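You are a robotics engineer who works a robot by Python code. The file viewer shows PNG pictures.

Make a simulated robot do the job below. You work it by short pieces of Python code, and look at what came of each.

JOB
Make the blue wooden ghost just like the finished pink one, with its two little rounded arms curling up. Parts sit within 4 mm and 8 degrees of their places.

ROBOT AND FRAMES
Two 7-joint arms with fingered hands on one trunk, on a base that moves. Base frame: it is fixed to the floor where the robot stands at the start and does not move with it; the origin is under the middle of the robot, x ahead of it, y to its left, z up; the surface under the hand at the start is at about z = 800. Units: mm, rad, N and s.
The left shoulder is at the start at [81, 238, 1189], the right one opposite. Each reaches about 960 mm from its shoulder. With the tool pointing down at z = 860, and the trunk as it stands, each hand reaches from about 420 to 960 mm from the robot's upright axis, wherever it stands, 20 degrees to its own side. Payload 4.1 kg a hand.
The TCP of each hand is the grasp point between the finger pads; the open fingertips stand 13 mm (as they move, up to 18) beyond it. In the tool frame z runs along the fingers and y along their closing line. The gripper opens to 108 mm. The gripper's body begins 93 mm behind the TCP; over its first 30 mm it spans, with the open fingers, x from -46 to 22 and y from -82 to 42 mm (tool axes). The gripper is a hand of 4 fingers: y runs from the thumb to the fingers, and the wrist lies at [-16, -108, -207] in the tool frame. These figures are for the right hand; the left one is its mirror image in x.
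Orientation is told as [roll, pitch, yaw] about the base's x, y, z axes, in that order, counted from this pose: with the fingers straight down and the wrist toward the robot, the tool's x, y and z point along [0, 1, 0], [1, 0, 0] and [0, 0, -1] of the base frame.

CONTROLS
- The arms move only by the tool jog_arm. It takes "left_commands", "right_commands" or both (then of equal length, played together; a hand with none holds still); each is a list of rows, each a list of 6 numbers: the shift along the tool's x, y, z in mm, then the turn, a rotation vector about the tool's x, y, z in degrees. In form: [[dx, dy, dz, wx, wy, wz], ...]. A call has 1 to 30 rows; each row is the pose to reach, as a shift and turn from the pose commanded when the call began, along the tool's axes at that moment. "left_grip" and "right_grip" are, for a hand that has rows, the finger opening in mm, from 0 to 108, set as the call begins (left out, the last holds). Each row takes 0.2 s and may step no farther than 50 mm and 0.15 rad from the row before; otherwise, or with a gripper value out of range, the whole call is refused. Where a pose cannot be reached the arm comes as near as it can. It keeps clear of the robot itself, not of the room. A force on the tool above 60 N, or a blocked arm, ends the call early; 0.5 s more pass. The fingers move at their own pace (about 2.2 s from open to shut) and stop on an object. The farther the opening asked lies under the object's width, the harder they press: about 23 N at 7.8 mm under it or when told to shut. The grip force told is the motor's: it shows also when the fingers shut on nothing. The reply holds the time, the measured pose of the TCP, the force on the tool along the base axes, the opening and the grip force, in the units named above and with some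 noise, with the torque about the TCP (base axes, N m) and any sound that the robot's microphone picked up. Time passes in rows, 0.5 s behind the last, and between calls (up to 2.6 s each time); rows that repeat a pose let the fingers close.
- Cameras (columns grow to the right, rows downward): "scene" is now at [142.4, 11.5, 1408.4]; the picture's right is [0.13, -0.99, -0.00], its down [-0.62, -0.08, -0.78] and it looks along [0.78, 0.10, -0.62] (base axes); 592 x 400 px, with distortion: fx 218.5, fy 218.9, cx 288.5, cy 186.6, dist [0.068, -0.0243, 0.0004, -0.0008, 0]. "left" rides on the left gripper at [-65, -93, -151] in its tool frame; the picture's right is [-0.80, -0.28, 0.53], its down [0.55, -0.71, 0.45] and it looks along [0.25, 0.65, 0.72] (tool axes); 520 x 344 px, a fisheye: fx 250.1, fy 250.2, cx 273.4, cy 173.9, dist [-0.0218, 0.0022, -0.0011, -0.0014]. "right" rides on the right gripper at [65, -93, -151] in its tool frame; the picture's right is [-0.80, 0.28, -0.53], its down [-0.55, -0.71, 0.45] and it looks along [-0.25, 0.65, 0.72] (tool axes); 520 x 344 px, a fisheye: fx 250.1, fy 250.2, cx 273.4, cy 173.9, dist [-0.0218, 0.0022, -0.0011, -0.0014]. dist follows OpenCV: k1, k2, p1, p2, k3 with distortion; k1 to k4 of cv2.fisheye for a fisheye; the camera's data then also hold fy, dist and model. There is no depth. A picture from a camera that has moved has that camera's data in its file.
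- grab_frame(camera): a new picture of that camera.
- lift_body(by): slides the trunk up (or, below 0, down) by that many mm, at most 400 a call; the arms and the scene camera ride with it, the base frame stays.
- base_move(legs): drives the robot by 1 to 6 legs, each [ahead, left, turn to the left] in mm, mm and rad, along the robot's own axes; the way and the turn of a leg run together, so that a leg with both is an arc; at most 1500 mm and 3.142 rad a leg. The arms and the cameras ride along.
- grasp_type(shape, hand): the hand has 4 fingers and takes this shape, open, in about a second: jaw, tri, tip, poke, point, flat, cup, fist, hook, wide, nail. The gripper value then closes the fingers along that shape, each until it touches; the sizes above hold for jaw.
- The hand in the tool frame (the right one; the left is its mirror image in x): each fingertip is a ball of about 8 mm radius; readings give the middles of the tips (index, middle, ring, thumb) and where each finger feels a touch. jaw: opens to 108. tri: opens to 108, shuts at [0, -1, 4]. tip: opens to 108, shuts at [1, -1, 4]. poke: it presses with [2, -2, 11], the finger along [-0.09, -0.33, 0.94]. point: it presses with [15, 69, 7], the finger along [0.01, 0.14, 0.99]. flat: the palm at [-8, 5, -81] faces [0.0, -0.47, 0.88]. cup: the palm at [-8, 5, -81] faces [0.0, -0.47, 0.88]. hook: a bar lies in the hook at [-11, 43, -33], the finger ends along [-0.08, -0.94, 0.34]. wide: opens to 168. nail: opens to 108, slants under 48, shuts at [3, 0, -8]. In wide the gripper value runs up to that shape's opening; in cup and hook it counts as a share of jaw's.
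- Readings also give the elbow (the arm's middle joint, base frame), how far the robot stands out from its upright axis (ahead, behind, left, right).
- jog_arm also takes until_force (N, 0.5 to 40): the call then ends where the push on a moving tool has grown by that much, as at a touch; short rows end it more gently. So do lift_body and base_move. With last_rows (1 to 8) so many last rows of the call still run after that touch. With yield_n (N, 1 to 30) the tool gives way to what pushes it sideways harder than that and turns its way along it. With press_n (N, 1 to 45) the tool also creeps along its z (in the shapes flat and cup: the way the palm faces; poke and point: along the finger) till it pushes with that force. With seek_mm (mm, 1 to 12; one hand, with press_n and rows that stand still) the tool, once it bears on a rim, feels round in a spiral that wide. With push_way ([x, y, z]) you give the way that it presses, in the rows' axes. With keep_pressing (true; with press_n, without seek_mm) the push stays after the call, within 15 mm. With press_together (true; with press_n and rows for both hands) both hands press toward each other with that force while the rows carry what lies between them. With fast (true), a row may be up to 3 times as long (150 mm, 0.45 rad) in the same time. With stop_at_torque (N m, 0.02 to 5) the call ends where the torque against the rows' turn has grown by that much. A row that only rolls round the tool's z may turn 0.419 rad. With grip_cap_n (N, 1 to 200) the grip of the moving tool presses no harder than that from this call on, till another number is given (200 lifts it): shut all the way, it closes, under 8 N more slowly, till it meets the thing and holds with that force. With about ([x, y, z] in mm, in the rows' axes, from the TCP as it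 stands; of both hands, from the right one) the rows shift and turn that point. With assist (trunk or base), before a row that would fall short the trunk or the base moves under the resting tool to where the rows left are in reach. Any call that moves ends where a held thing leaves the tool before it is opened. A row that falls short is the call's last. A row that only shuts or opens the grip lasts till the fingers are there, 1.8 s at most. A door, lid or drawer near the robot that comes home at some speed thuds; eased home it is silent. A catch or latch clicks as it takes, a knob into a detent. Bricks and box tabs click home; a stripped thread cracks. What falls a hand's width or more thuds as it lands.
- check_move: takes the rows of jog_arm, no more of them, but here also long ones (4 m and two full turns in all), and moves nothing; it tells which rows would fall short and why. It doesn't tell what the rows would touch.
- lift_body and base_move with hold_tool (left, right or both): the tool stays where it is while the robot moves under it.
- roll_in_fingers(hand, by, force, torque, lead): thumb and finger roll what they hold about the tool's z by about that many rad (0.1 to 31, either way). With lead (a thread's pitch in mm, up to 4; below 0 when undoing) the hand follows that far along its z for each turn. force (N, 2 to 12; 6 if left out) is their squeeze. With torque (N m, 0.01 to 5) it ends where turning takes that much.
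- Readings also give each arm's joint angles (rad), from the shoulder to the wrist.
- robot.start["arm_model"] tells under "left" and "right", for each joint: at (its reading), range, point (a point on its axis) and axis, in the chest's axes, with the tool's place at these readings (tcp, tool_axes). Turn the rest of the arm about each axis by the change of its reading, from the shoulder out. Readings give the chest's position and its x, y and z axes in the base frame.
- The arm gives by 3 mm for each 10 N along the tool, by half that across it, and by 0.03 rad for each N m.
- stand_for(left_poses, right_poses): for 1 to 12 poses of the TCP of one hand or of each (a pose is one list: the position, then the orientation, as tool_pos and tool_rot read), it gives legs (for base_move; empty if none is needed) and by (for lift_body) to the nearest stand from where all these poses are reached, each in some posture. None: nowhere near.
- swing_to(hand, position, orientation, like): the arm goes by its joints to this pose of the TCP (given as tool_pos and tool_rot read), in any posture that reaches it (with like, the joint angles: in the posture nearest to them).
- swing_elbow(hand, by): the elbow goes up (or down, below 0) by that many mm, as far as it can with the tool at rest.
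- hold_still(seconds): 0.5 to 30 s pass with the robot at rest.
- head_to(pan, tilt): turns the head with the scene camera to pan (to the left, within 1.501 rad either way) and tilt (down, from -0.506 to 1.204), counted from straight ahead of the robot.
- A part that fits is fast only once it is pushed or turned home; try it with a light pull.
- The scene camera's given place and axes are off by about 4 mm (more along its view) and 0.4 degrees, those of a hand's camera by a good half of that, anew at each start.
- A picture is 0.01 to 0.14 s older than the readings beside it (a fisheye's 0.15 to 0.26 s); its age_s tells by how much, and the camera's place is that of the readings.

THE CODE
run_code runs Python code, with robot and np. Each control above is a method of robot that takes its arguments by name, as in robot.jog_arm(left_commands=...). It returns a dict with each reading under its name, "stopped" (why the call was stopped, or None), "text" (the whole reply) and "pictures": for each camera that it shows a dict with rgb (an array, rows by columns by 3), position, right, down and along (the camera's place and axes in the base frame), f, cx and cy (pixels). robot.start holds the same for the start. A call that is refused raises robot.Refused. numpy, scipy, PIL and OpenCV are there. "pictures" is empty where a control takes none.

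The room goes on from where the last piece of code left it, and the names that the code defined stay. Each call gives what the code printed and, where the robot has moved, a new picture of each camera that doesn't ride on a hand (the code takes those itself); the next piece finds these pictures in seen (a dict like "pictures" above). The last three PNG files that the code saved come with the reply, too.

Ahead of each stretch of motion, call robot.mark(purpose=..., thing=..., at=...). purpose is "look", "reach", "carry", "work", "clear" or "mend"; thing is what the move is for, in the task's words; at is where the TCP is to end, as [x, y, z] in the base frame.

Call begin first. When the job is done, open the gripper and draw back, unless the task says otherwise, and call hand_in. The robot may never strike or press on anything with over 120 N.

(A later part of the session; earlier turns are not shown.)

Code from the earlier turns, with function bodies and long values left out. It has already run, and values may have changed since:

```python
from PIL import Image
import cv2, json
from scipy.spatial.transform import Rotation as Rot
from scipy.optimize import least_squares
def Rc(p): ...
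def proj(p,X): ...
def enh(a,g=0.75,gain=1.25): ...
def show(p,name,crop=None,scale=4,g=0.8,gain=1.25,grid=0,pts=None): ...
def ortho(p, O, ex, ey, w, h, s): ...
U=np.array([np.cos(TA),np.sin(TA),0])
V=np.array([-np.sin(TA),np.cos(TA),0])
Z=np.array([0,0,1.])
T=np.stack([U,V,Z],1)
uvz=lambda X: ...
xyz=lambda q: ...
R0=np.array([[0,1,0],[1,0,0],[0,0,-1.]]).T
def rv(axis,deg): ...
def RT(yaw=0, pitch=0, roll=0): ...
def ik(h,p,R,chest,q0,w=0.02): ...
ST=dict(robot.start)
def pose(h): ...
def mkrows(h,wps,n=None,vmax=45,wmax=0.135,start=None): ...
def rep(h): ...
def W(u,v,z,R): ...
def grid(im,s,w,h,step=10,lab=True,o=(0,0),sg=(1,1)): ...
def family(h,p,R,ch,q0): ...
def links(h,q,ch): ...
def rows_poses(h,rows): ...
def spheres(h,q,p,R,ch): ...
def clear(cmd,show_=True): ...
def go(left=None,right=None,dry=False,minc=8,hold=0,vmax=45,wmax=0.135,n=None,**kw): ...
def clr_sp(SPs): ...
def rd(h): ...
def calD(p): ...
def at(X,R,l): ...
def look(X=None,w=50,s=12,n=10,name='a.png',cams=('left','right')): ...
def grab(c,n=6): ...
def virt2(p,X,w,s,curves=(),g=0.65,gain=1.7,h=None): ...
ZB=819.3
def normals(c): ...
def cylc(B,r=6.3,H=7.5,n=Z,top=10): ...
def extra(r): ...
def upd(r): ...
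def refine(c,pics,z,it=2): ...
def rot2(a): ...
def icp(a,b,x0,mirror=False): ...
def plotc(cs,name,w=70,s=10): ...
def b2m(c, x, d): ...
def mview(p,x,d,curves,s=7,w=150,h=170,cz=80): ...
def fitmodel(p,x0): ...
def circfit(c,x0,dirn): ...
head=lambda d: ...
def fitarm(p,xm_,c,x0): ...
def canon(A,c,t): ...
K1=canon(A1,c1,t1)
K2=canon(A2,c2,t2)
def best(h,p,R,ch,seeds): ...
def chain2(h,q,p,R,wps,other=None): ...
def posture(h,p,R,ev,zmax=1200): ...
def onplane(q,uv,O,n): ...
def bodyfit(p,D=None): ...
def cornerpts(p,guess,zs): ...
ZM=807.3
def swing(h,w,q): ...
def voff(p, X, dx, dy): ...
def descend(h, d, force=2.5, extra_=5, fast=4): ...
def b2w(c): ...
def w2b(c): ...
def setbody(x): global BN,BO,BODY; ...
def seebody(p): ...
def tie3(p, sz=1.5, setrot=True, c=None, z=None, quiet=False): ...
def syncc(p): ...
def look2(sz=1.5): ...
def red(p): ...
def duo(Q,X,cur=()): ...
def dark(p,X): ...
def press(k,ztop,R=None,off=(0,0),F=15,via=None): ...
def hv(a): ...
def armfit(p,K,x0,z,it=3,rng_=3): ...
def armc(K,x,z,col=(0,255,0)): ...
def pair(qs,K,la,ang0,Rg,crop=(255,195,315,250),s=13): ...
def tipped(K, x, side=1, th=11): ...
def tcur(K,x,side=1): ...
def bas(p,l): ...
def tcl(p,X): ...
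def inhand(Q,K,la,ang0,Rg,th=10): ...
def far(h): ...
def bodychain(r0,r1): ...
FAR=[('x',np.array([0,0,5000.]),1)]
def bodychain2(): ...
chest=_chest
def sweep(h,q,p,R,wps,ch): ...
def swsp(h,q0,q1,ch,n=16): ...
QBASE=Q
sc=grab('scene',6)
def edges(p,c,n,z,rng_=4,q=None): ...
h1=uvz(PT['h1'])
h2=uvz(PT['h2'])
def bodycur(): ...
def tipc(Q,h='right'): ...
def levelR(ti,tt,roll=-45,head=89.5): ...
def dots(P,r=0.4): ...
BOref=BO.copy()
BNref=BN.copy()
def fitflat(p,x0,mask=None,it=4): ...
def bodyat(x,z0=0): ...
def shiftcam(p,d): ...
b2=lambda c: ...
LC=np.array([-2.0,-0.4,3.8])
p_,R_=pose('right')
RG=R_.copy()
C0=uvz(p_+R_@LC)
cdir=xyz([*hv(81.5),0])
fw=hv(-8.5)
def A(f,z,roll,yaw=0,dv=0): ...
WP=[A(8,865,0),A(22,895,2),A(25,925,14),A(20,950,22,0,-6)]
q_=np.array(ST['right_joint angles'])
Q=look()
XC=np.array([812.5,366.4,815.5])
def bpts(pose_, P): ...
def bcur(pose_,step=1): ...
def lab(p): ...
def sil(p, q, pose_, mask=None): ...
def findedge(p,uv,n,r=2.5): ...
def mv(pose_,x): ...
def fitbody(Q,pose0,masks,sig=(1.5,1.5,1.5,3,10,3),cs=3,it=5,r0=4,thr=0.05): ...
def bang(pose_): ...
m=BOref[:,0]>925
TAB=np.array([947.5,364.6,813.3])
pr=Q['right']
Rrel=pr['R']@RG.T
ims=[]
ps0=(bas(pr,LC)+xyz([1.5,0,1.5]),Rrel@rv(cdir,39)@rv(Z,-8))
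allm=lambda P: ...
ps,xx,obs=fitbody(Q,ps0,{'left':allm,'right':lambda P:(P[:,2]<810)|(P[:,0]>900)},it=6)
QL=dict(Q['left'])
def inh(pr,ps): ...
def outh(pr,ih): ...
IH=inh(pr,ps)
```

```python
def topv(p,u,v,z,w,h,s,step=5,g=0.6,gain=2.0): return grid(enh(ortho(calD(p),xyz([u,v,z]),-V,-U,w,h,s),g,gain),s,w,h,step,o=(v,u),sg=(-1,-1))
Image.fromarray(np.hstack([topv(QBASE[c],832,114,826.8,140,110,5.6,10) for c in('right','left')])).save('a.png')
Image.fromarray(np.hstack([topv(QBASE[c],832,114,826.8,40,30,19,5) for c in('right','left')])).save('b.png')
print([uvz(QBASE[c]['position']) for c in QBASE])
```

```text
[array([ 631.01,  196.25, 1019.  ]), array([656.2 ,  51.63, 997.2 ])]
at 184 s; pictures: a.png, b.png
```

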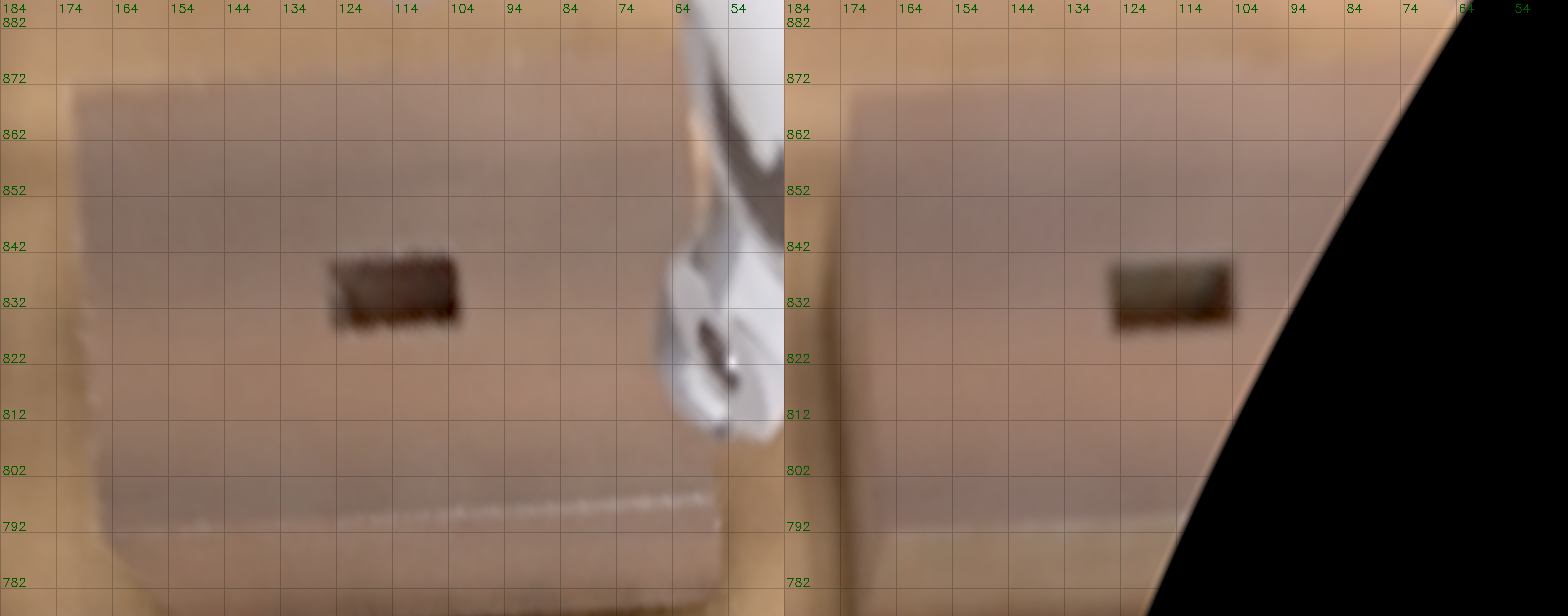

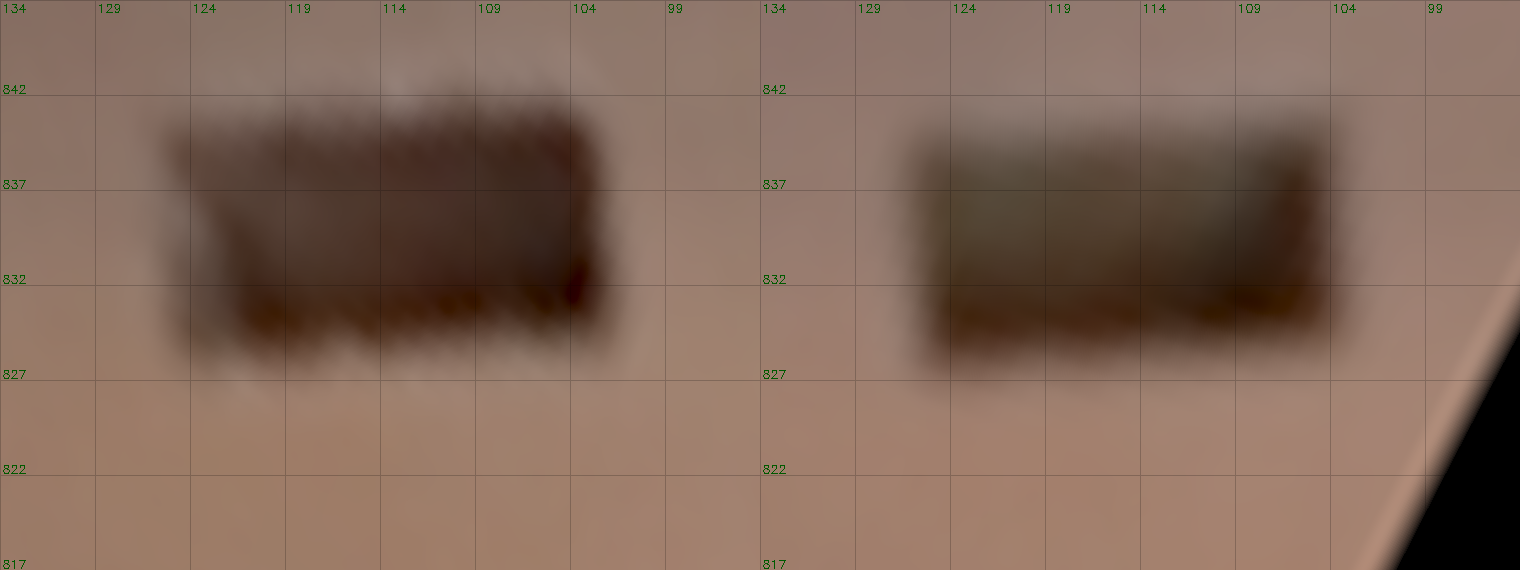

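```python
SL=np.array([834.6,114.2,826.8]); SH=3.1
def hand_for(tab_uvz,ih,head=SH,lean=0):
    Rb=rv(Z,head)@rv(V,90-lean)@rv(Z,0.62); Rh=Rb@ih[1].T
    C=xyz(tab_uvz)-Rb@xyz(TAB-XC); return (C-Rh@ih[0],Rh)
IH=(np.array([-3.0,1.0,2.2]),IH[1])
wH=hand_for(SL+[0,0,14],IH); wI=hand_for(SL+[0,0,-20],IH)
e=Rot.from_matrix(T.T@wH[1]@R0.T).as_euler('xyz',degrees=True); print(uvz(wH[0]),e)
p_,R_=pose('right'); q_=np.array(ST['right_joint angles']); ch=chest()
WPR=[hand_for([865,335,880],IH,-5,18),hand_for([835,262,892],IH,0,6),hand_for([834,170,880],IH,SH,0),hand_for(SL+[0,4,28],IH),wH]
qh,_,_=chain2('right',q_,p_,R_,[('carry',WPR)]); qi,_,_=chain2('right',qh,*wH,[('ins',[wI])])
obst=spheres('right',qh,*wH,ch)+spheres('right',qi,*wI,ch)+[('idx',xyz([834,170,z]),14) for z in(940,965,990)]+[('garm',xyz([842,170,z]),16) for z in(910,950)]+[('hat',xyz([837,261,z]),r) for z,r in((812,30),(835,15),(858,8))]+[('base',xyz([u,v,813]),18) for u in(805,835,860) for v in(100,130,155)]
OC=np.array([s[1] for s in obst]); OR=np.array([s[2] for s in obst])
ql_=np.array(ST['left_joint angles']); res=[]; pl0=dict(Q['left']); pl0.pop('D',None)
rs=np.random.default_rng(1)
for i in range(40000):
    u,v,z=rs.uniform([780,200,850],[930,330,960]); yaw,pitch,roll=rs.uniform([-70,0,-20],[10,55,35]); R=RT(yaw,pitch,roll); p=xyz([u,v,z])
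    cpos=p+R@[-65,-93,-151.]; d=xyz(SL+[0,0,3])-cpos; D=np.linalg.norm(d)
    if D>235: continue
    l=R.T@d/D; cx,cy,cz=l@[-0.8,-0.28,0.53],l@[0.55,-0.71,0.45],l@[0.25,0.65,0.72]; th=np.arccos(cz); px=273+250*th*cx/np.hypot(cx,cy); py=174+250*th*cy/np.hypot(cx,cy)
    if not(325<px<455 and 70<py<280): continue
    du=uvz(d)/D; score=D/max(abs(du[1])/np.hypot(du[0],du[1]),0.05)
    res.append((score,u,v,z,yaw,pitch,roll,D,px,py,uvz(cpos)))
res.sort(key=lambda x:x[0]); k=0
for r_ in res[:600]:
    w=W(*r_[1:4],RT(*r_[4:7])); q,e,a=ik('left',*w,ch,np.array([0.4,0.1,0,1.5,0,-0.9,0]),w=0.05)
    if e>1 or a>1: continue
    sp=spheres('left',q,*w,ch)+[('tip',w[0]+w[1]@np.array(l,float),12) for l in([0,35,-5],[0,-35,-5],[0,-50,-15],[0,45,-25])]
    c1=min(x[0] for x in clr_sp([sp]).values()); c2_=min((np.linalg.norm(OC-s[1],axis=1)-OR-s[2]).min() for s in sp)
    if c1>25 and c2_>22:
        print(np.round(r_[:10]),r_[10].round(),c1,round(c2_),q.round(2),links('left',q,ch)[0].round()); k+=1
        if k>12: break
```

```text
[834.02 113.59 978.28] [ 5.65 -0.99 90.46]
carry err 0.0 0.0 [ 1.38  0.56 -1.35  1.36  1.98 -0.93 -0.67] [ 637. -237. 1258.] {} (125, 'cam', 'hand', 0)
ins err 0.0 0.0 [ 1.33  0.53 -1.36  1.32  1.96 -0.9  -0.71] [ 636. -231. 1238.] {} (328, 'fing', 'fing', 3)
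[213. 929. 242. 862. -37.   0.  12. 202. 452. 102.] [798. 223. 996.] 52 22 [ 0.62  0.12 -0.2   1.35  0.29 -1.23 -0.35] [499. 333. 990.]
[214. 923. 209. 851. -54.   9.  14. 195. 403. 104.] [777. 241. 966.] 35 22 [ 0.56  0.18 -0.25  1.41  0.58 -1.08 -0.63] [483. 359. 980.]
[215. 926. 211. 859. -13.  19. -18. 197. 455. 244.] [786. 227. 984.] 37 27 [ 0.46  0.03 -0.02  1.45  0.44 -0.94 -0.07] [447. 314. 954.]
[217. 925. 212. 853. -29.   4. -12. 215. 441. 193.] [ 819.  234. 1008.] 41 26 [ 0.66  0.08 -0.01  1.25  0.53 -1.25 -0.26] [510. 320. 999.]
[224. 928. 214. 855. -30.  13. -15. 220. 444. 196.] [807. 258. 993.] 37 26 [ 0.6   0.1   0.02  1.29  0.69 -1.16 -0.37] [495. 335. 987.]
[225. 926. 204. 867. -31.   2. -10. 223. 435. 202.] [ 823.  223. 1024.] 45 22 [ 0.69  0.07 -0.03  1.25  0.51 -1.3  -0.26] [ 520.  315. 1007.]
[225. 921. 215. 858. -50.  14.  11. 204. 417. 119.] [770. 250. 967.] 39 26 [ 0.52  0.2  -0.22  1.46  0.62 -1.03 -0.58] [469. 368. 971.]
[225. 927. 228. 868. -53.   4.  22. 201. 410.  77.] [772. 237. 976.] 55 23 [ 0.55  0.21 -0.32  1.47  0.4  -1.09 -0.55] [480. 367. 979.]
[225. 930. 214. 859. -67.   4.  16. 218. 381.  87.] [795. 268. 980.] 46 27 [ 0.65  0.2  -0.22  1.32  0.72 -1.21 -0.91] [ 511.  360. 1003.]
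[227. 920. 218. 852. -41.  10.  -7. 221. 426. 154.] [801. 260. 992.] 36 23 [ 0.62  0.13 -0.04  1.29  0.69 -1.22 -0.51] [502. 341. 993.]
[227. 924. 225. 867. -42.  26.  14. 192. 447. 124.] [752. 244. 944.] 34 23 [ 0.4   0.24 -0.3   1.55  0.49 -0.72 -0.38] [430. 388. 951.]
[227. 923. 215. 857. -49.   2.  -2. 225. 414. 136.] [ 814.  252. 1006.] 45 35 [ 0.71  0.13 -0.07  1.2   0.65 -1.33 -0.6 ] [ 528.  333. 1015.]
[229. 906. 203. 861. -30.   3.  -9. 216. 417. 192.] [ 798.  219. 1015.] 49 23 [ 0.61  0.06 -0.06  1.37  0.47 -1.3  -0.22] [494. 317. 986.]
at 184 s; pictures: none, as the robot has not moved
```

```python
wO=W(915,232,872,RT(-42,14,10))
WPL=[W(620,405,905,RT(18,25,0)),W(720,360,915,RT(0,22,3)),W(850,275,915,RT(-30,16,8)),wO]
q,e,a=ik('left',*wO,ch,np.array([0.4,0.1,0,1.5,0,-0.9,0]),w=0.05)
sp=spheres('left',q,*wO,ch)+[('tip',wO[0]+wO[1]@np.array(l,float),12) for l in([0,35,-5],[0,-35,-5],[0,-50,-15],[0,45,-25])]
print(min((round((np.linalg.norm(OC-s[1],axis=1)-OR-s[2]).min()),s[0],obst[np.argmin(np.linalg.norm(OC-s[1],axis=1)-OR)][0]) for s in sp), uvz(wO[0]+wO[1]@[-65,-93,-151]))
cr=mkrows('right',WPR,n=20); cl=mkrows('left',WPL,n=16)
cmd={'right_commands':cr+[cr[-1]]*4,'left_commands':[[0.]*6]*6+cl+[cl[-1]]*2}
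print(clear(cmd)); print(robot.check_move(**cmd)['text'][:300])
# clearance of the hanging ghost and of the left fingers to the hat
PP=rows_poses('right',cmd['right_commands']); PL=rows_poses('left',cmd['left_commands'])
print([uvz(bpts((p+R@IH[0],R@IH[1]),TAB)[0]).round().tolist() for p,R in PP[::2]])
print([uvz(p).round().tolist() for p,R in PL[::2]])
```

```text
(21, 'tip', 'hat') [762.86 247.57 982.84]
left 24 rows {'lwall': (-55, 'elbow', 16), 'bwall': (81, 'fing', 23), 'table': (115, 'hand', 23), 'lever': (-42, 'elbow', 16), 'model': (216, 'fing', 21)} maxerr 0.0 0.0 q [ 0.56  0.48 -0.59  1.56  0.58 -0.84 -0.05] elbow [ 478.  461. 1007.]
right 24 rows {'lwall': (96, 'fing', 0), 'bwall': (110, 'wrist', 23), 'table': (187, 'fing', 0), 'lever': (329, 'cam', 0), 'model': (57, 'hand', 19)} maxerr 0.0 0.0 q [ 1.37  0.56 -1.34  1.36  1.97 -0.93 -0.67] elbow [ 637. -237. 1256.]
arms (np.float64(66.25155217271252), 'hand', 'fing', 19)
-55
every row is in reach
left fingertips at the last pose, as now bent (base frame): [[955.0, 48.0, 884.0], [932.0, 83.0, 921.0], [940.0, 98.0, 931.0], [923.0, 92.0, 873.0]]
right fingertips at the last pose, as now bent (base frame): [[849.0, 12.0, 972.0], [856.0, -40.0, 1038.0], [874.0, -45.0, 1044.0
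[[895.0, 358.0, 834.0], [885.0, 354.0, 852.0], [869.0, 340.0, 877.0], [853.0, 313.0, 887.0], [838.0, 272.0, 892.0], [832.0, 234.0, 890.0], [833.0, 195.0, 885.0], [834.0, 156.0, 877.0], [835.0, 122.0, 859.0], [835.0, 115.0, 843.0], [835.0, 114.0, 841.0], [835.0, 114.0, 841.0]]
[[590.0, 415.0, 901.0], [590.0, 415.0, 901.0], [590.0, 415.0, 901.0], [595.0, 414.0, 902.0], [631.0, 401.0, 906.0], [689.0, 376.0, 913.0], [742.0, 347.0, 915.0], [791.0, 316.0, 915.0], [837.0, 284.0, 915.0], [883.0, 253.0, 901.0], [911.0, 234.0, 875.0], [915.0, 232.0, 872.0]]
at 184 s; pictures: scene
```

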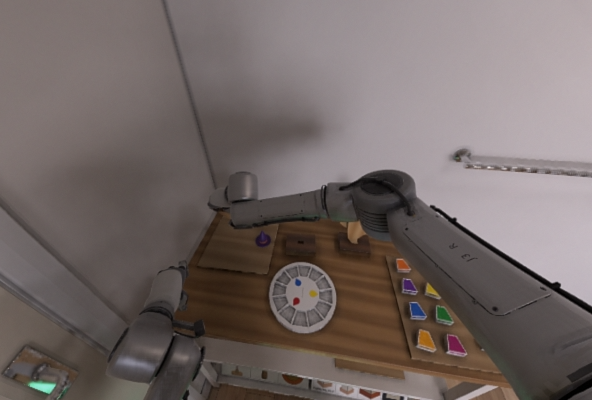

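```python
ql_=np.array(ST['left_joint angles']); spr=spheres('right',qh,*wH,ch)
for wO in (W(912,232,882,RT(-38,12,8)),W(900,236,905,RT(-35,14,10))):
  Fl=family('left',*wO,ch,[0.55,0.1,-0.1,1.4,0.5,-1,-0.5])
  for ev in(260,310):
    qo=min(Fl,key=lambda q:abs(links('left',q,ch)[0][1]-ev)); print(qo.round(2),links('left',qo,ch)[0].round())
    S_,tp=swsp('left',ql_,qo,ch); print('  ',tp[::2].tolist()); print('  ',clr_sp(S_))
    print('   hat/ghost',min((round((np.linalg.norm(OC-s[1],axis=1)-OR-s[2]).min()),s[0],obst[np.argmin(np.linalg.norm(OC-s[1],axis=1)-OR)][0],k) for k,sp in enumerate(S_) for s in sp))
    Rh=RT(-10,0,0)
    chain2('left',qo,*wO,[('tohat',[W(870,250,905,RT(-25,5,4)),W(837,261,895,Rh),W(837,261,826,Rh)]),('lift',[W(837,258,900,Rh),W(835,200,1010,Rh),W(834,114,1035,Rh),W(834,114,1000,Rh)])],other=FAR)
```

```text
[ 0.55 -0.12  0.17  1.52  0.25 -1.25 -0.67] [465. 258. 970.]
   [[587.0, 414.0, 903.0], [632.0, 413.0, 877.0], [677.0, 407.0, 857.0], [724.0, 394.0, 845.0], [770.0, 373.0, 839.0], [815.0, 344.0, 841.0], [857.0, 305.0, 851.0], [895.0, 258.0, 870.0]]
   {'lwall': (54, 'cyl', 3), 'bwall': (60, 'tip', 15), 'table': (8, 'tip', 8), 'lever': (44, 'cyl', 0), 'model': (211, 'tip', 15)}
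   hat/ghost (7, 'tip', 'hat', 14)
tohat err 0.0 0.0 [ 0.43 -0.26  0.21  1.58 -0.16 -1.31 -0.25] [416. 214. 954.] {} (3756, 'upper', 'x', 0)
lift err 0.0 0.0 [ 0.65 -0.4  -0.02  1.68 -0.36 -1.65  0.01] [ 458.  146. 1010.] {} (3740, 'upper', 'x', 10)
[ 0.51  0.02 -0.02  1.53  0.34 -1.19 -0.5 ] [462. 309. 963.]
   [[587.0, 414.0, 903.0], [632.0, 402.0, 875.0], [678.0, 388.0, 855.0], [725.0, 369.0, 842.0], [771.0, 346.0, 837.0], [815.0, 319.0, 840.0], [857.0, 288.0, 851.0], [895.0, 252.0, 870.0]]
   {'lwall': (56, 'fing', 0), 'bwall': (60, 'tip', 15), 'table': (5, 'tip', 8), 'lever': (44, 'cyl', 0), 'model': (211, 'tip', 15)}
   hat/ghost (1, 'tip', 'hat', 14)
tohat err 0.0 0.0 [ 0.38 -0.11  0.01  1.6  -0.05 -1.32 -0.07] [410. 268. 939.] {} (3760, 'upper', 'x', 0)
lift err 0.0 0.0 [ 0.63 -0.28 -0.15  1.7  -0.24 -1.69  0.15] [470. 186. 997.] {} (3744, 'upper', 'x', 10)
[ 0.5  -0.13  0.12  1.64  0.19 -1.25 -0.59] [448. 258. 960.]
   [[587.0, 414.0, 903.0], [630.0, 411.0, 883.0], [673.0, 403.0, 868.0], [718.0, 388.0, 859.0], [762.0, 367.0, 857.0], [805.0, 339.0, 862.0], [846.0, 303.0, 874.0], [883.0, 260.0, 893.0]]
   {'lwall': (56, 'fing', 0), 'bwall': (70, 'tip', 15), 'table': (23, 'tip', 7), 'lever': (44, 'cyl', 0), 'model': (215, 'tip', 15)}
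   hat/ghost (12, 'tip', 'hat', 14)
tohat err 0.0 0.0 [ 0.41 -0.24  0.17  1.59 -0.14 -1.31 -0.22] [414. 223. 950.] {} (3757, 'upper', 'x', 3)
lift err 0.0 0.0 [ 0.65 -0.4  -0.02  1.68 -0.36 -1.65  0.01] [ 458.  146. 1010.] {} (3740, 'upper', 'x', 10)
[ 0.46  0.03 -0.07  1.65  0.27 -1.2  -0.41] [446. 313. 953.]
   [[587.0, 414.0, 903.0], [630.0, 401.0, 881.0], [674.0, 385.0, 866.0], [719.0, 366.0, 857.0], [763.0, 344.0, 856.0], [805.0, 318.0, 861.0], [846.0, 288.0, 874.0], [883.0, 254.0, 893.0]]
   {'lwall': (56, 'fing', 0), 'bwall': (70, 'tip', 15), 'table': (20, 'tip', 7), 'lever': (44, 'cyl', 0), 'model': (215, 'tip', 15)}
   hat/ghost (8, 'tip', 'hat', 14)
tohat err 0.0 0.0 [ 0.37 -0.08 -0.03  1.61 -0.03 -1.32 -0.03] [410. 277. 937.] {} (3761, 'upper', 'x', 1)
lift err 0.0 0.0 [ 0.63 -0.25 -0.18  1.71 -0.21 -1.7   0.18] [473. 195. 995.] {} (3745, 'upper', 'x', 10)
at 184 s; pictures: none, as the robot has not moved
```

```python
robot.mark(purpose='carry',thing='blue ghost body',at=wI[0].tolist())
go(right=WPR,n=20,hold=2)
Q=look(); pr=Q['right']
def slotc(c=SL,hd=SH,a=11.65,b=6.5):
    t=np.linspace(-1,1,21); s=np.linspace(-1,1,11); P=np.r_[np.c_[0*t+b,t*a],np.c_[0*t-b,t*a],np.c_[s*b,0*s+a],np.c_[s*b,0*s-a]]@rot2(hd).T+c[:2]
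    return [(xyz(np.c_[P,np.full(len(P),c[2])]),(0,255,255))]
ps=outh(pr,IH); bang(ps)
Image.fromarray(np.hstack([virt2(Q[c],xyz([834,114,880]),200,4,bcur(ps)+slotc()) for c in Q])).save('a.png')
wM=W(735,300,928,RT(-15,20,5)); Fl=family('left',*wM,ch,[0.1,-0.1,0,2.0,0.2,-1.2,-0.2]); wO=W(912,232,880,RT(-40,13,9))
for ev in (230,270):
    qm=min(Fl,key=lambda q:abs(links('left',q,ch)[0][1]-ev)); print(qm.round(2),links('left',qm,ch)[0].round()); S_,tp=swsp('left',ql_,qm,ch); print('  ',tp[::3].tolist(),clr_sp(S_))
    chain2('left',qm,*wM,[('obs',[W(850,262,915,RT(-32,15,8)),wO])])
```

```text
right 22 rows {'lwall': (96, 'fing', 0), 'bwall': (110, 'wrist', 21), 'table': (187, 'fing', 0), 'lever': (329, 'cam', 0), 'model': (57, 'hand', 19)} maxerr 0.0 0.0 q [ 1.37  0.56 -1.34  1.36  1.97 -0.93 -0.67] elbow [ 637. -237. 1256.]
arms (np.float64(127.24318848982503), 'hand', 'cam', 0)
right uvz [834.4 113.  976.7] roll,pitch,yaw [ 5.4  1.1 90.2] F [-0.4  0.1 -0.6] w 77.3 gf 7.3 elbow [ 637. -240. 1252.] q [ 1.36  0.56 -1.33  1.38  1.94 -0.93 -0.65]
  tips [[0.0, 46.2, 5.3], [-9.0, -3.4, -62.7], [-26.6, -5.0, -71.1], [-4.6, -46.5, 2.9]]
tcp {'left': array([589.9, 414.7, 901.2]), 'right': array([834.8, 111.9, 977.5])}
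tab dir [ 0.  0. -1.] lean fwd 0.1 left 0.2 face heading 2.8 contact [837.6 112.9 975. ] tab end [835.7 113.  840. ]
[ 0.07 -0.23  0.04  2.24  0.03 -1.32 -0.39] [298. 235. 912.]
   [[587.0, 414.0, 903.0], [616.0, 408.0, 899.0], [646.0, 393.0, 898.0], [676.0, 369.0, 902.0], [706.0, 338.0, 912.0], [735.0, 300.0, 928.0]] {'lwall': (56, 'fing', 0), 'bwall': (229, 'tip', 15), 'table': (58, 'tip', 4), 'lever': (44, 'cyl', 0), 'model': (296, 'tip', 15)}
obs err 0.0 0.0 [ 0.51 -0.01  0.03  1.53  0.35 -1.19 -0.59] [459. 297. 963.] {} (63, 'hand', 'fing', 6)
[ 0.05 -0.13 -0.03  2.24  0.03 -1.3  -0.29] [292. 267. 906.]
   [[587.0, 414.0, 903.0], [616.0, 404.0, 898.0], [646.0, 388.0, 898.0], [677.0, 364.0, 902.0], [706.0, 335.0, 912.0], [735.0, 300.0, 928.0]] {'lwall': (56, 'fing', 0), 'bwall': (229, 'tip', 15), 'table': (57, 'tip', 3), 'lever': (44, 'cyl', 0), 'model': (296, 'tip', 15)}
obs err 0.0 0.0 [ 0.5   0.05 -0.05  1.54  0.39 -1.16 -0.52] [459. 320. 962.] {} (63, 'hand', 'fing', 6)
at 189 s; pictures: scene, a.png
```

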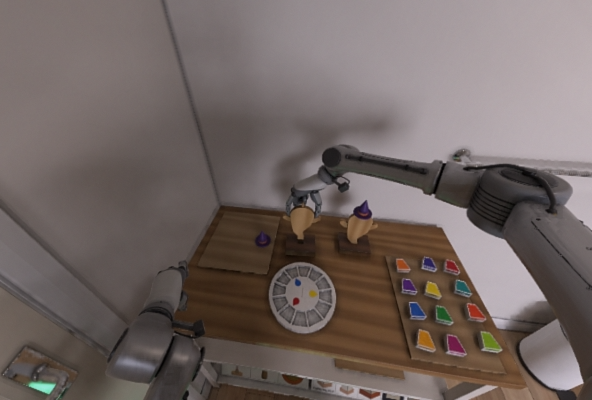

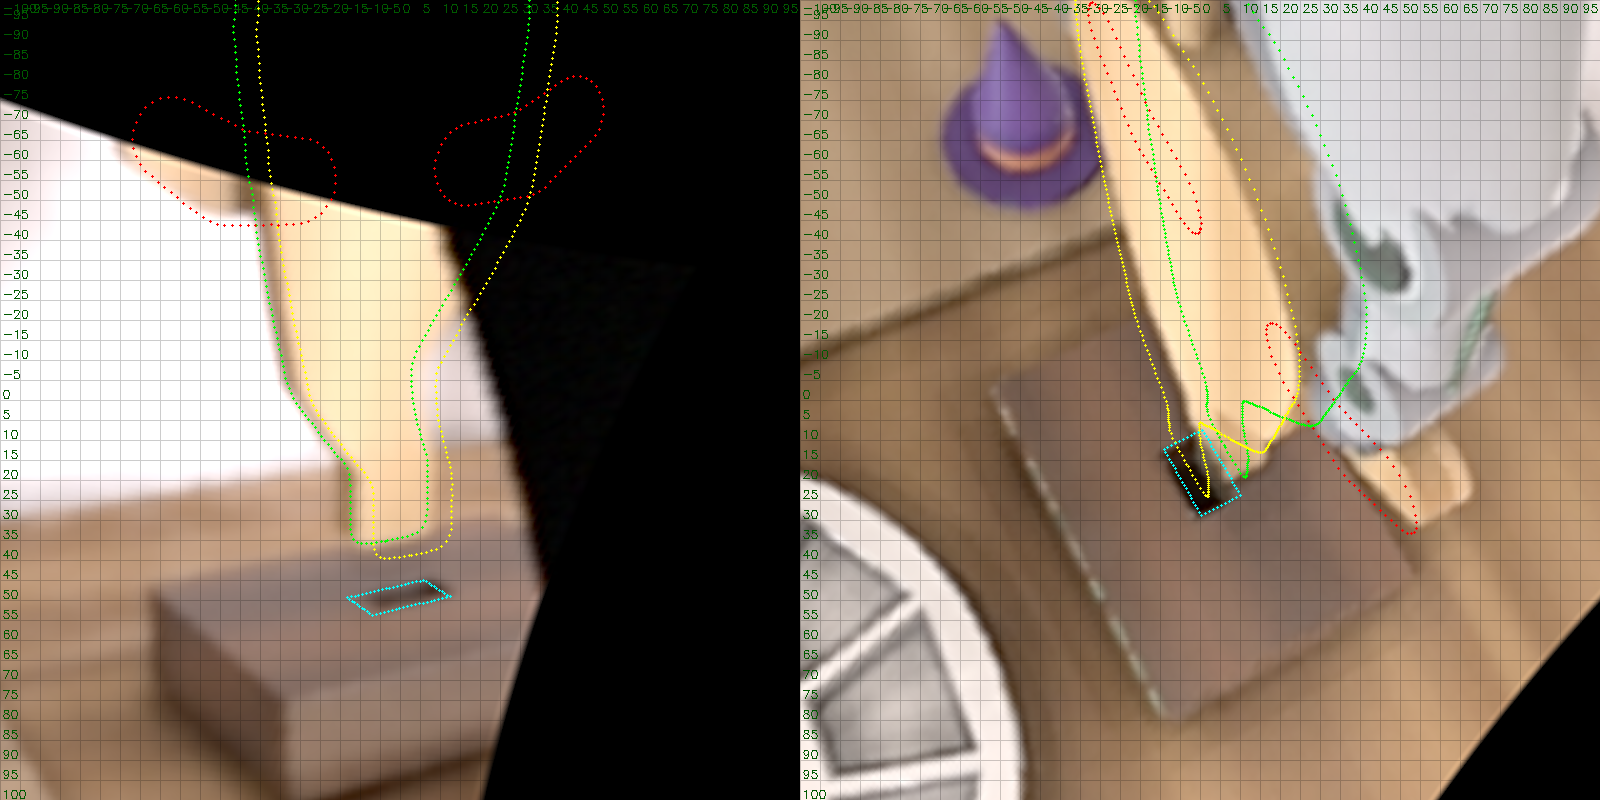

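```python
qm=min(Fl,key=lambda q:abs(links('left',q,ch)[0][1]-240))
robot.mark(purpose='look',thing='tab of the blue ghost and its slot',at=wO[0].tolist())
swing('left',wM,qm)
go(left=[W(850,262,915,RT(-32,15,8)),wO],hold=2)
Q=look(); pr=Q['right']; ps=outh(pr,IH)
show(Q['left'],'b.png',None,2)
Image.fromarray(np.hstack([virt2(Q[c],xyz([834,114,860]),130,6,bcur(ps)+slotc()) for c in Q])).save('a.png')
```

```text
left uvz [703.5 317.9 915.7] roll,pitch,yaw [ 1.6 22.5 -4.6] F [-0.8 -0.2 -1. ] w 40.0 gf 0.0 elbow [238. 455. 923.] q [-0.08  0.39 -0.4   2.29 -0.15 -1.11  0.51]
  tips [-1.2, 28.1, -6.6] [1.0, -28.2, -9.8] touch None M [0.01, -0.01, 0.0]
the left upper arm leant on something, up to 29 N
Traceback (most recent call last):
  File "code140", line 3, in <module>
    swing('left',wM,qm)
    ~~~~~^^^^^^^^^^^^^^
  File "code54", line 9, in swing
    assert not r['stopped'],r['stopped']
           ^^^^^^^^^^^^^^^^
AssertionError: stopped (left hand): the arm was blocked (upper arm on something outside); the commanded pose is now the measured one
at 191 s; pictures: scene
```

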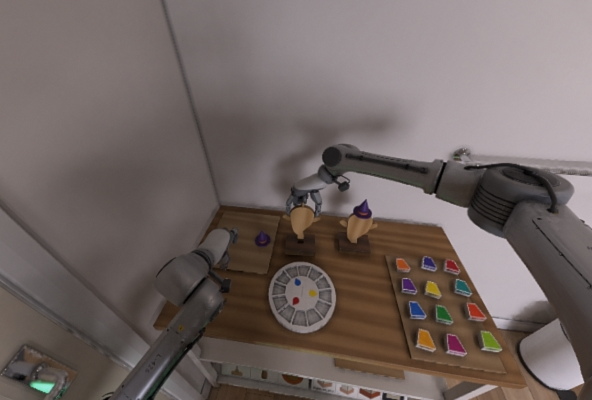

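```python
ch=chest(); Fn=family('left',*pose('left'),ch,ST['left_joint angles'])
for q in Fn[::2]: print(links('left',q,ch)[0].round(),q.round(2))
sc2=grab('scene',6)
Image.fromarray(np.hstack([cv2.resize(enh(s_['rgb'][290:400,0:130].astype(np.float32),.7,1.5),None,fx=6,fy=6,interpolation=cv2.INTER_CUBIC) for s_ in (sc,sc2)])).save('a.png')
```

```text
[ 518.  601. 1280.] [ 1.27  1.14 -2.26  2.24 -0.42 -1.26  2.3 ]
[ 503.  612. 1264.] [ 1.18  1.17 -2.15  2.24 -0.42 -1.25  2.23]
[ 489.  622. 1249.] [ 1.09  1.19 -2.04  2.25 -0.41 -1.23  2.16]
[ 474.  629. 1233.] [ 1.01  1.2  -1.93  2.25 -0.41 -1.21  2.08]
[ 460.  635. 1217.] [ 0.92  1.21 -1.82  2.25 -0.4  -1.2   2.02]
[ 446.  640. 1201.] [ 0.82  1.21 -1.71  2.25 -0.39 -1.19  1.95]
[ 432.  643. 1184.] [ 0.73  1.2  -1.6   2.25 -0.38 -1.17  1.87]
[ 418.  644. 1167.] [ 0.65  1.19 -1.49  2.25 -0.37 -1.16  1.8 ]
[ 403.  644. 1149.] [ 0.56  1.17 -1.38  2.25 -0.36 -1.15  1.73]
[ 388.  642. 1130.] [ 0.48  1.14 -1.27  2.25 -0.35 -1.14  1.65]
[ 373.  638. 1110.] [ 0.39  1.1  -1.17  2.25 -0.33 -1.13  1.57]
[ 357.  632. 1090.] [ 0.32  1.06 -1.07  2.26 -0.32 -1.12  1.48]
[ 341.  624. 1069.] [ 0.25  1.01 -0.98  2.26 -0.3  -1.11  1.38]
[ 325.  612. 1047.] [ 0.19  0.95 -0.89  2.26 -0.29 -1.1   1.29]
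[ 310.  597. 1026.] [ 0.13  0.88 -0.8   2.26 -0.27 -1.1   1.18]
[ 295.  580. 1005.] [ 0.08  0.81 -0.73  2.26 -0.25 -1.1   1.08]
[281. 559. 985.] [ 0.04  0.73 -0.65  2.26 -0.23 -1.09  0.97]
[269. 536. 966.] [-0.    0.65 -0.58  2.26 -0.21 -1.09  0.86]
[258. 510. 949.] [-0.03  0.56 -0.52  2.26 -0.19 -1.1   0.74]
[249. 482. 934.] [-0.06  0.48 -0.46  2.27 -0.17 -1.1   0.63]
[242. 452. 921.] [-0.07  0.39 -0.4   2.27 -0.15 -1.11  0.51]
[236. 420. 911.] [-0.09  0.29 -0.34  2.27 -0.13 -1.11  0.4 ]
[234. 387. 903.] [-0.1   0.2  -0.29  2.28 -0.12 -1.12  0.28]
[233. 353. 899.] [-0.1   0.11 -0.23  2.28 -0.1  -1.14  0.17]
[234. 319. 897.] [-0.1   0.02 -0.17  2.28 -0.08 -1.15  0.05]
[238. 286. 899.] [-0.1  -0.08 -0.11  2.28 -0.07 -1.16 -0.06]
[244. 253. 903.] [-0.08 -0.17 -0.05  2.29 -0.06 -1.18 -0.18]
[252. 221. 910.] [-0.06 -0.26  0.01  2.29 -0.05 -1.2  -0.29]
[262. 191. 919.] [-0.04 -0.35  0.08  2.29 -0.04 -1.21 -0.39]
at 191 s; pictures: a.png
```

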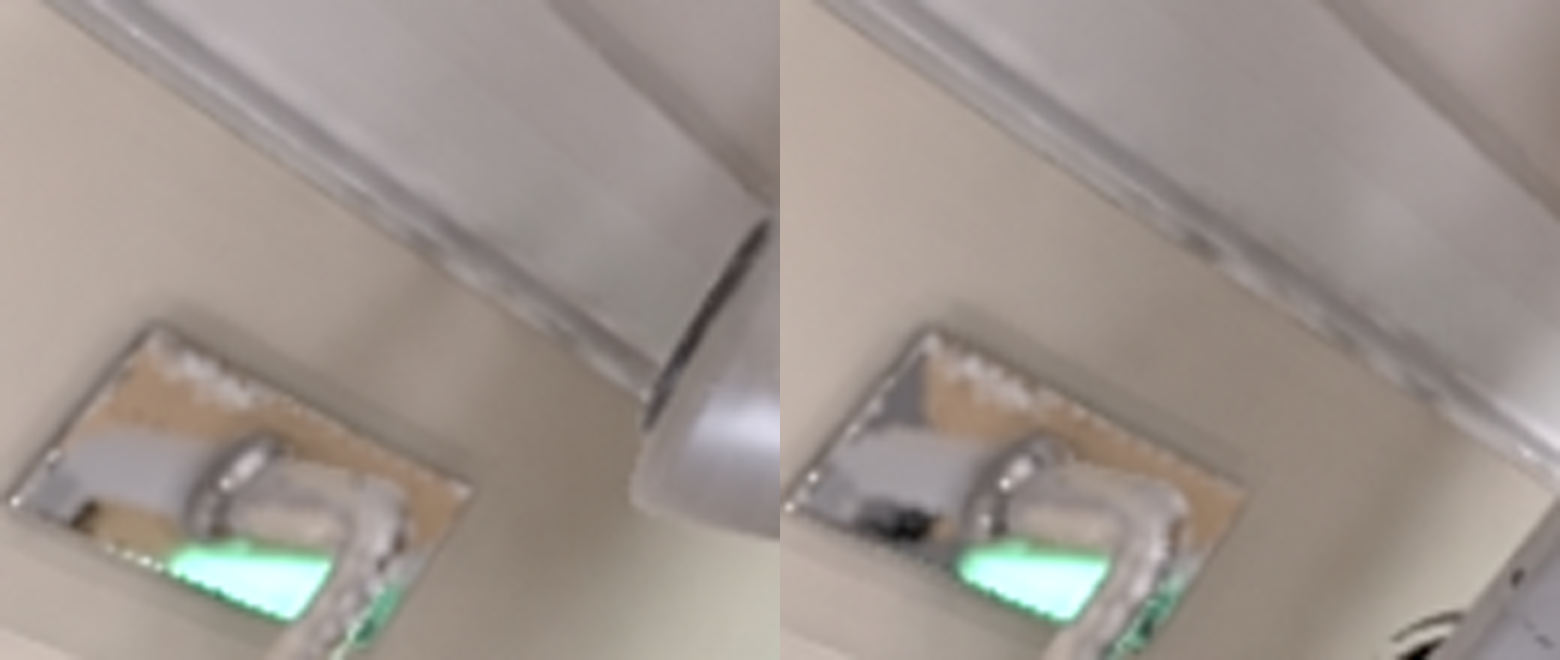

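```python
robot.mark(purpose='mend',thing='room for the left arm',at=(pose('left')[0]-V*90).tolist())
r=upd(robot.base_move(legs=[[0,-90,0]],hold_tool='right')); print(r['stopped']); extra(r); rep('left'); rd('right'); print(uvz(ST['chest position']))
ch=chest(); p_,R_=pose('left'); q_=np.array(ST['left_joint angles']); wO=W(912,232,880,RT(-40,13,9))
Fn=family('left',p_,R_,ch,q_)
for ev in (365,310,260):
    q=min(Fn,key=lambda q:abs(links('left',q,ch)[0][1]-ev)); print(links('left',q,ch)[0].round())
    chain2('left',q,p_,R_,[('obs',[W(780,255,915,RT(-18,18,5)),W(855,260,912,RT(-32,15,8)),wO])])
```

```text
None
the left upper arm leant on something, up to 9 N
left uvz [703.8 231.4 915.2] roll,pitch,yaw [ 1.4 22.3 -4.3] F [ 0.2 -0.3 -0.1] w 40.0 gf 0.1 elbow [239. 363. 921.] q [-0.08  0.39 -0.4   2.29 -0.15 -1.11  0.51]
right uvz [834.2 114.7 976.5] roll,pitch,yaw [ 5.6  1.1 90.4] F [0.7 0.2 0. ] w 77.2 gf 6.6 elbow [ 645. -255. 1250.] q [ 1.42  0.37 -1.33  1.23  1.91 -0.92 -0.59]
  tips [0.0, 46.2, 5.3] [-4.6, -46.5, 2.9] touch [[-0.1, 39.9, 4.2], None, None, [-5.0, -38.7, 2.3]] M [-0.01, 0.0, -0.01]
[ 178.73   -7.58 1279.6 ]
[243. 364. 919.]
obs err 0.0 0.0 [ 0.54  0.67 -0.58  1.59  0.77 -0.8  -0.09] [ 465.  436. 1035.] {'lwall': (-31, 'elbow'), 'lever': (-55, 'elbow')} (60, 'hand', 'fing', 9)
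[236. 316. 905.]
obs err 0.0 0.0 [ 0.5   0.56 -0.43  1.58  0.74 -0.91 -0.21] [ 458.  406. 1008.] {'lwall': (3, 'elbow'), 'lever': (-23, 'elbow')} (60, 'hand', 'fing', 9)
[234. 266. 897.]
obs err 0.0 0.0 [ 0.48  0.45 -0.28  1.57  0.69 -1.01 -0.34] [455. 373. 987.] {'lever': (20, 'elbow')} (60, 'hand', 'fing', 9)
at 193 s; pictures: scene
```

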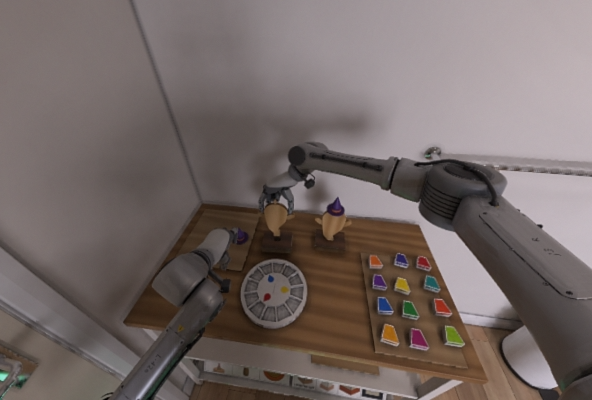

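```python
def pix(w,X):
    R=w[1]; cpos=w[0]+R@[-65,-93,-151.]; d=X-cpos; D=np.linalg.norm(d); l=R.T@d/D; cx,cy,cz=l@[-0.8,-0.28,0.53],l@[0.55,-0.71,0.45],l@[0.25,0.65,0.72]; th=np.arccos(cz)
    return uvz(cpos).round(),round(D),round(273+250*th*cx/np.hypot(cx,cy)),round(174+250*th*cy/np.hypot(cx,cy))
q=min(Fn,key=lambda q:abs(links('left',q,ch)[0][1]-255))
for wO in (W(915,222,875,RT(-20,12,-5)),W(915,225,875,RT(-20,5,-10)),W(905,222,880,RT(-25,5,0)),W(890,225,890,RT(-22,8,0)),W(850,235,895,RT(-20,10,0))):
    print(pix(wO,xyz(SL)))
    sp=spheres('left',q,*wO,ch)[9:]+[('tip',wO[0]+wO[1]@np.array(l,float),12) for l in([0,35,-5],[0,-35,-5],[0,-50,-15],[0,45,-25])]
    print('  ',min((round((np.linalg.norm(OC-s[1],axis=1)-OR-s[2]).min()),s[0],obst[np.argmin(np.linalg.norm(OC-s[1],axis=1)-OR)][0]) for s in sp))
    chain2('left',q,p_,R_,[('obs',[W(780,250,915,RT(-10,15,0)),W(850,250,910,RT(-15,10,0)),wO])])
```

```text
(array([ 781.,  216., 1008.]), 215, 454, 207)
   (22, 'tip', 'hat')
obs err 0.0 0.0 [ 0.48  0.26 -0.1   1.53  0.5  -1.12 -0.1 ] [458. 308. 966.] {} (47, 'cam', 'fing', 9)
(array([ 802.,  226., 1026.]), 231, 445, 210)
   (24, 'tip', 'hat')
obs err 0.0 0.0 [ 0.55  0.28 -0.07  1.44  0.59 -1.24 -0.08] [483. 312. 985.] {} (42, 'cam', 'fing', 9)
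(array([ 782.,  208., 1022.]), 223, 439, 182)
   (23, 'tip', 'hat')
obs err 0.0 0.0 [ 0.52  0.29 -0.16  1.53  0.48 -1.25 -0.12] [473. 315. 978.] {} (38, 'cam', 'fing', 9)
(array([ 761.,  207., 1027.]), 232, 432, 186)
   (24, 'tip', 'hat')
obs err 0.0 0.0 [ 0.46  0.27 -0.14  1.64  0.43 -1.25 -0.07] [451. 314. 963.] {} (52, 'cam', 'fing', 8)
(array([ 717.,  214., 1028.]), 253, 408, 168)
   (23, 'tip', 'hat')
obs err 0.0 0.0 [ 0.35  0.27 -0.12  1.81  0.39 -1.27 -0.03] [411. 319. 943.] {} (53, 'hand', 'fing', 7)
at 193 s; pictures: none, as the robot has not moved
```

```python
wO=W(915,224,877,RT(-20,11,-6))
r=upd(robot.swing_elbow(hand='left',by=-25)); print(r['stopped']); extra(r); rep('left')
WPL=[W(780,250,915,RT(-10,15,0)),W(850,250,910,RT(-15,10,0)),wO]
qe,_,_=chain2('left',np.array(ST['left_joint angles']),*pose('left'),[('obs',WPL)])
assert links('left',qe,chest())[0][1]<345
robot.mark(purpose='look',thing='tab of the blue ghost and its slot',at=wO[0].tolist())
go(left=WPL,hold=2,minc=30)
Q=look(); pr=Q['right']; ps=outh(pr,IH)
show(Q['left'],'b.png',None,2)
Image.fromarray(np.hstack([virt2(Q[c],xyz([834,114,860]),130,6,bcur(ps)+slotc()) for c in Q])).save('a.png')
```

```text
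None
left uvz [703.7 231.  915.1] roll,pitch,yaw [ 1.3 22.3 -4.4] F [-0.1  0.1  0.2] w 40.0 gf 0.0 elbow [231. 275. 899.] q [-0.11  0.14 -0.24  2.29 -0.1  -1.14  0.19]
obs err 0.0 0.0 [ 0.49  0.32 -0.15  1.53  0.56 -1.11 -0.04] [461. 328. 974.] {} (48, 'cam', 'fing', 9)
left 9 rows {'lwall': (92, 'elbow', 4), 'bwall': (75, 'fing', 8), 'table': (110, 'elbow', 4), 'lever': (74, 'elbow', 4), 'model': (219, 'cam', 8)} maxerr 0.0 0.0 q [ 0.49  0.32 -0.15  1.53  0.56 -1.1  -0.04] elbow [461. 328. 974.]
arms (np.float64(48.14060336197599), 'cam', 'fing', 6)
left uvz [915.2 228.  878.2] roll,pitch,yaw [ -6.1  11.1 -19.9] F [-0.6  0.2  0.3] w 40.0 gf 0.0 elbow [457. 344. 977.] q [ 0.47  0.36 -0.2   1.56  0.57 -1.09  0.01]
  tips [[-1.2, 28.1, -6.6], [10.3, -3.5, -51.1], [26.9, -7.9, -59.8], [1.0, -28.2, -9.8]]
tcp {'left': array([914.1, 229.1, 878.9]), 'right': array([835.2, 113.8, 977.7])}
at 196 s; pictures: scene, b.png, a.png
```

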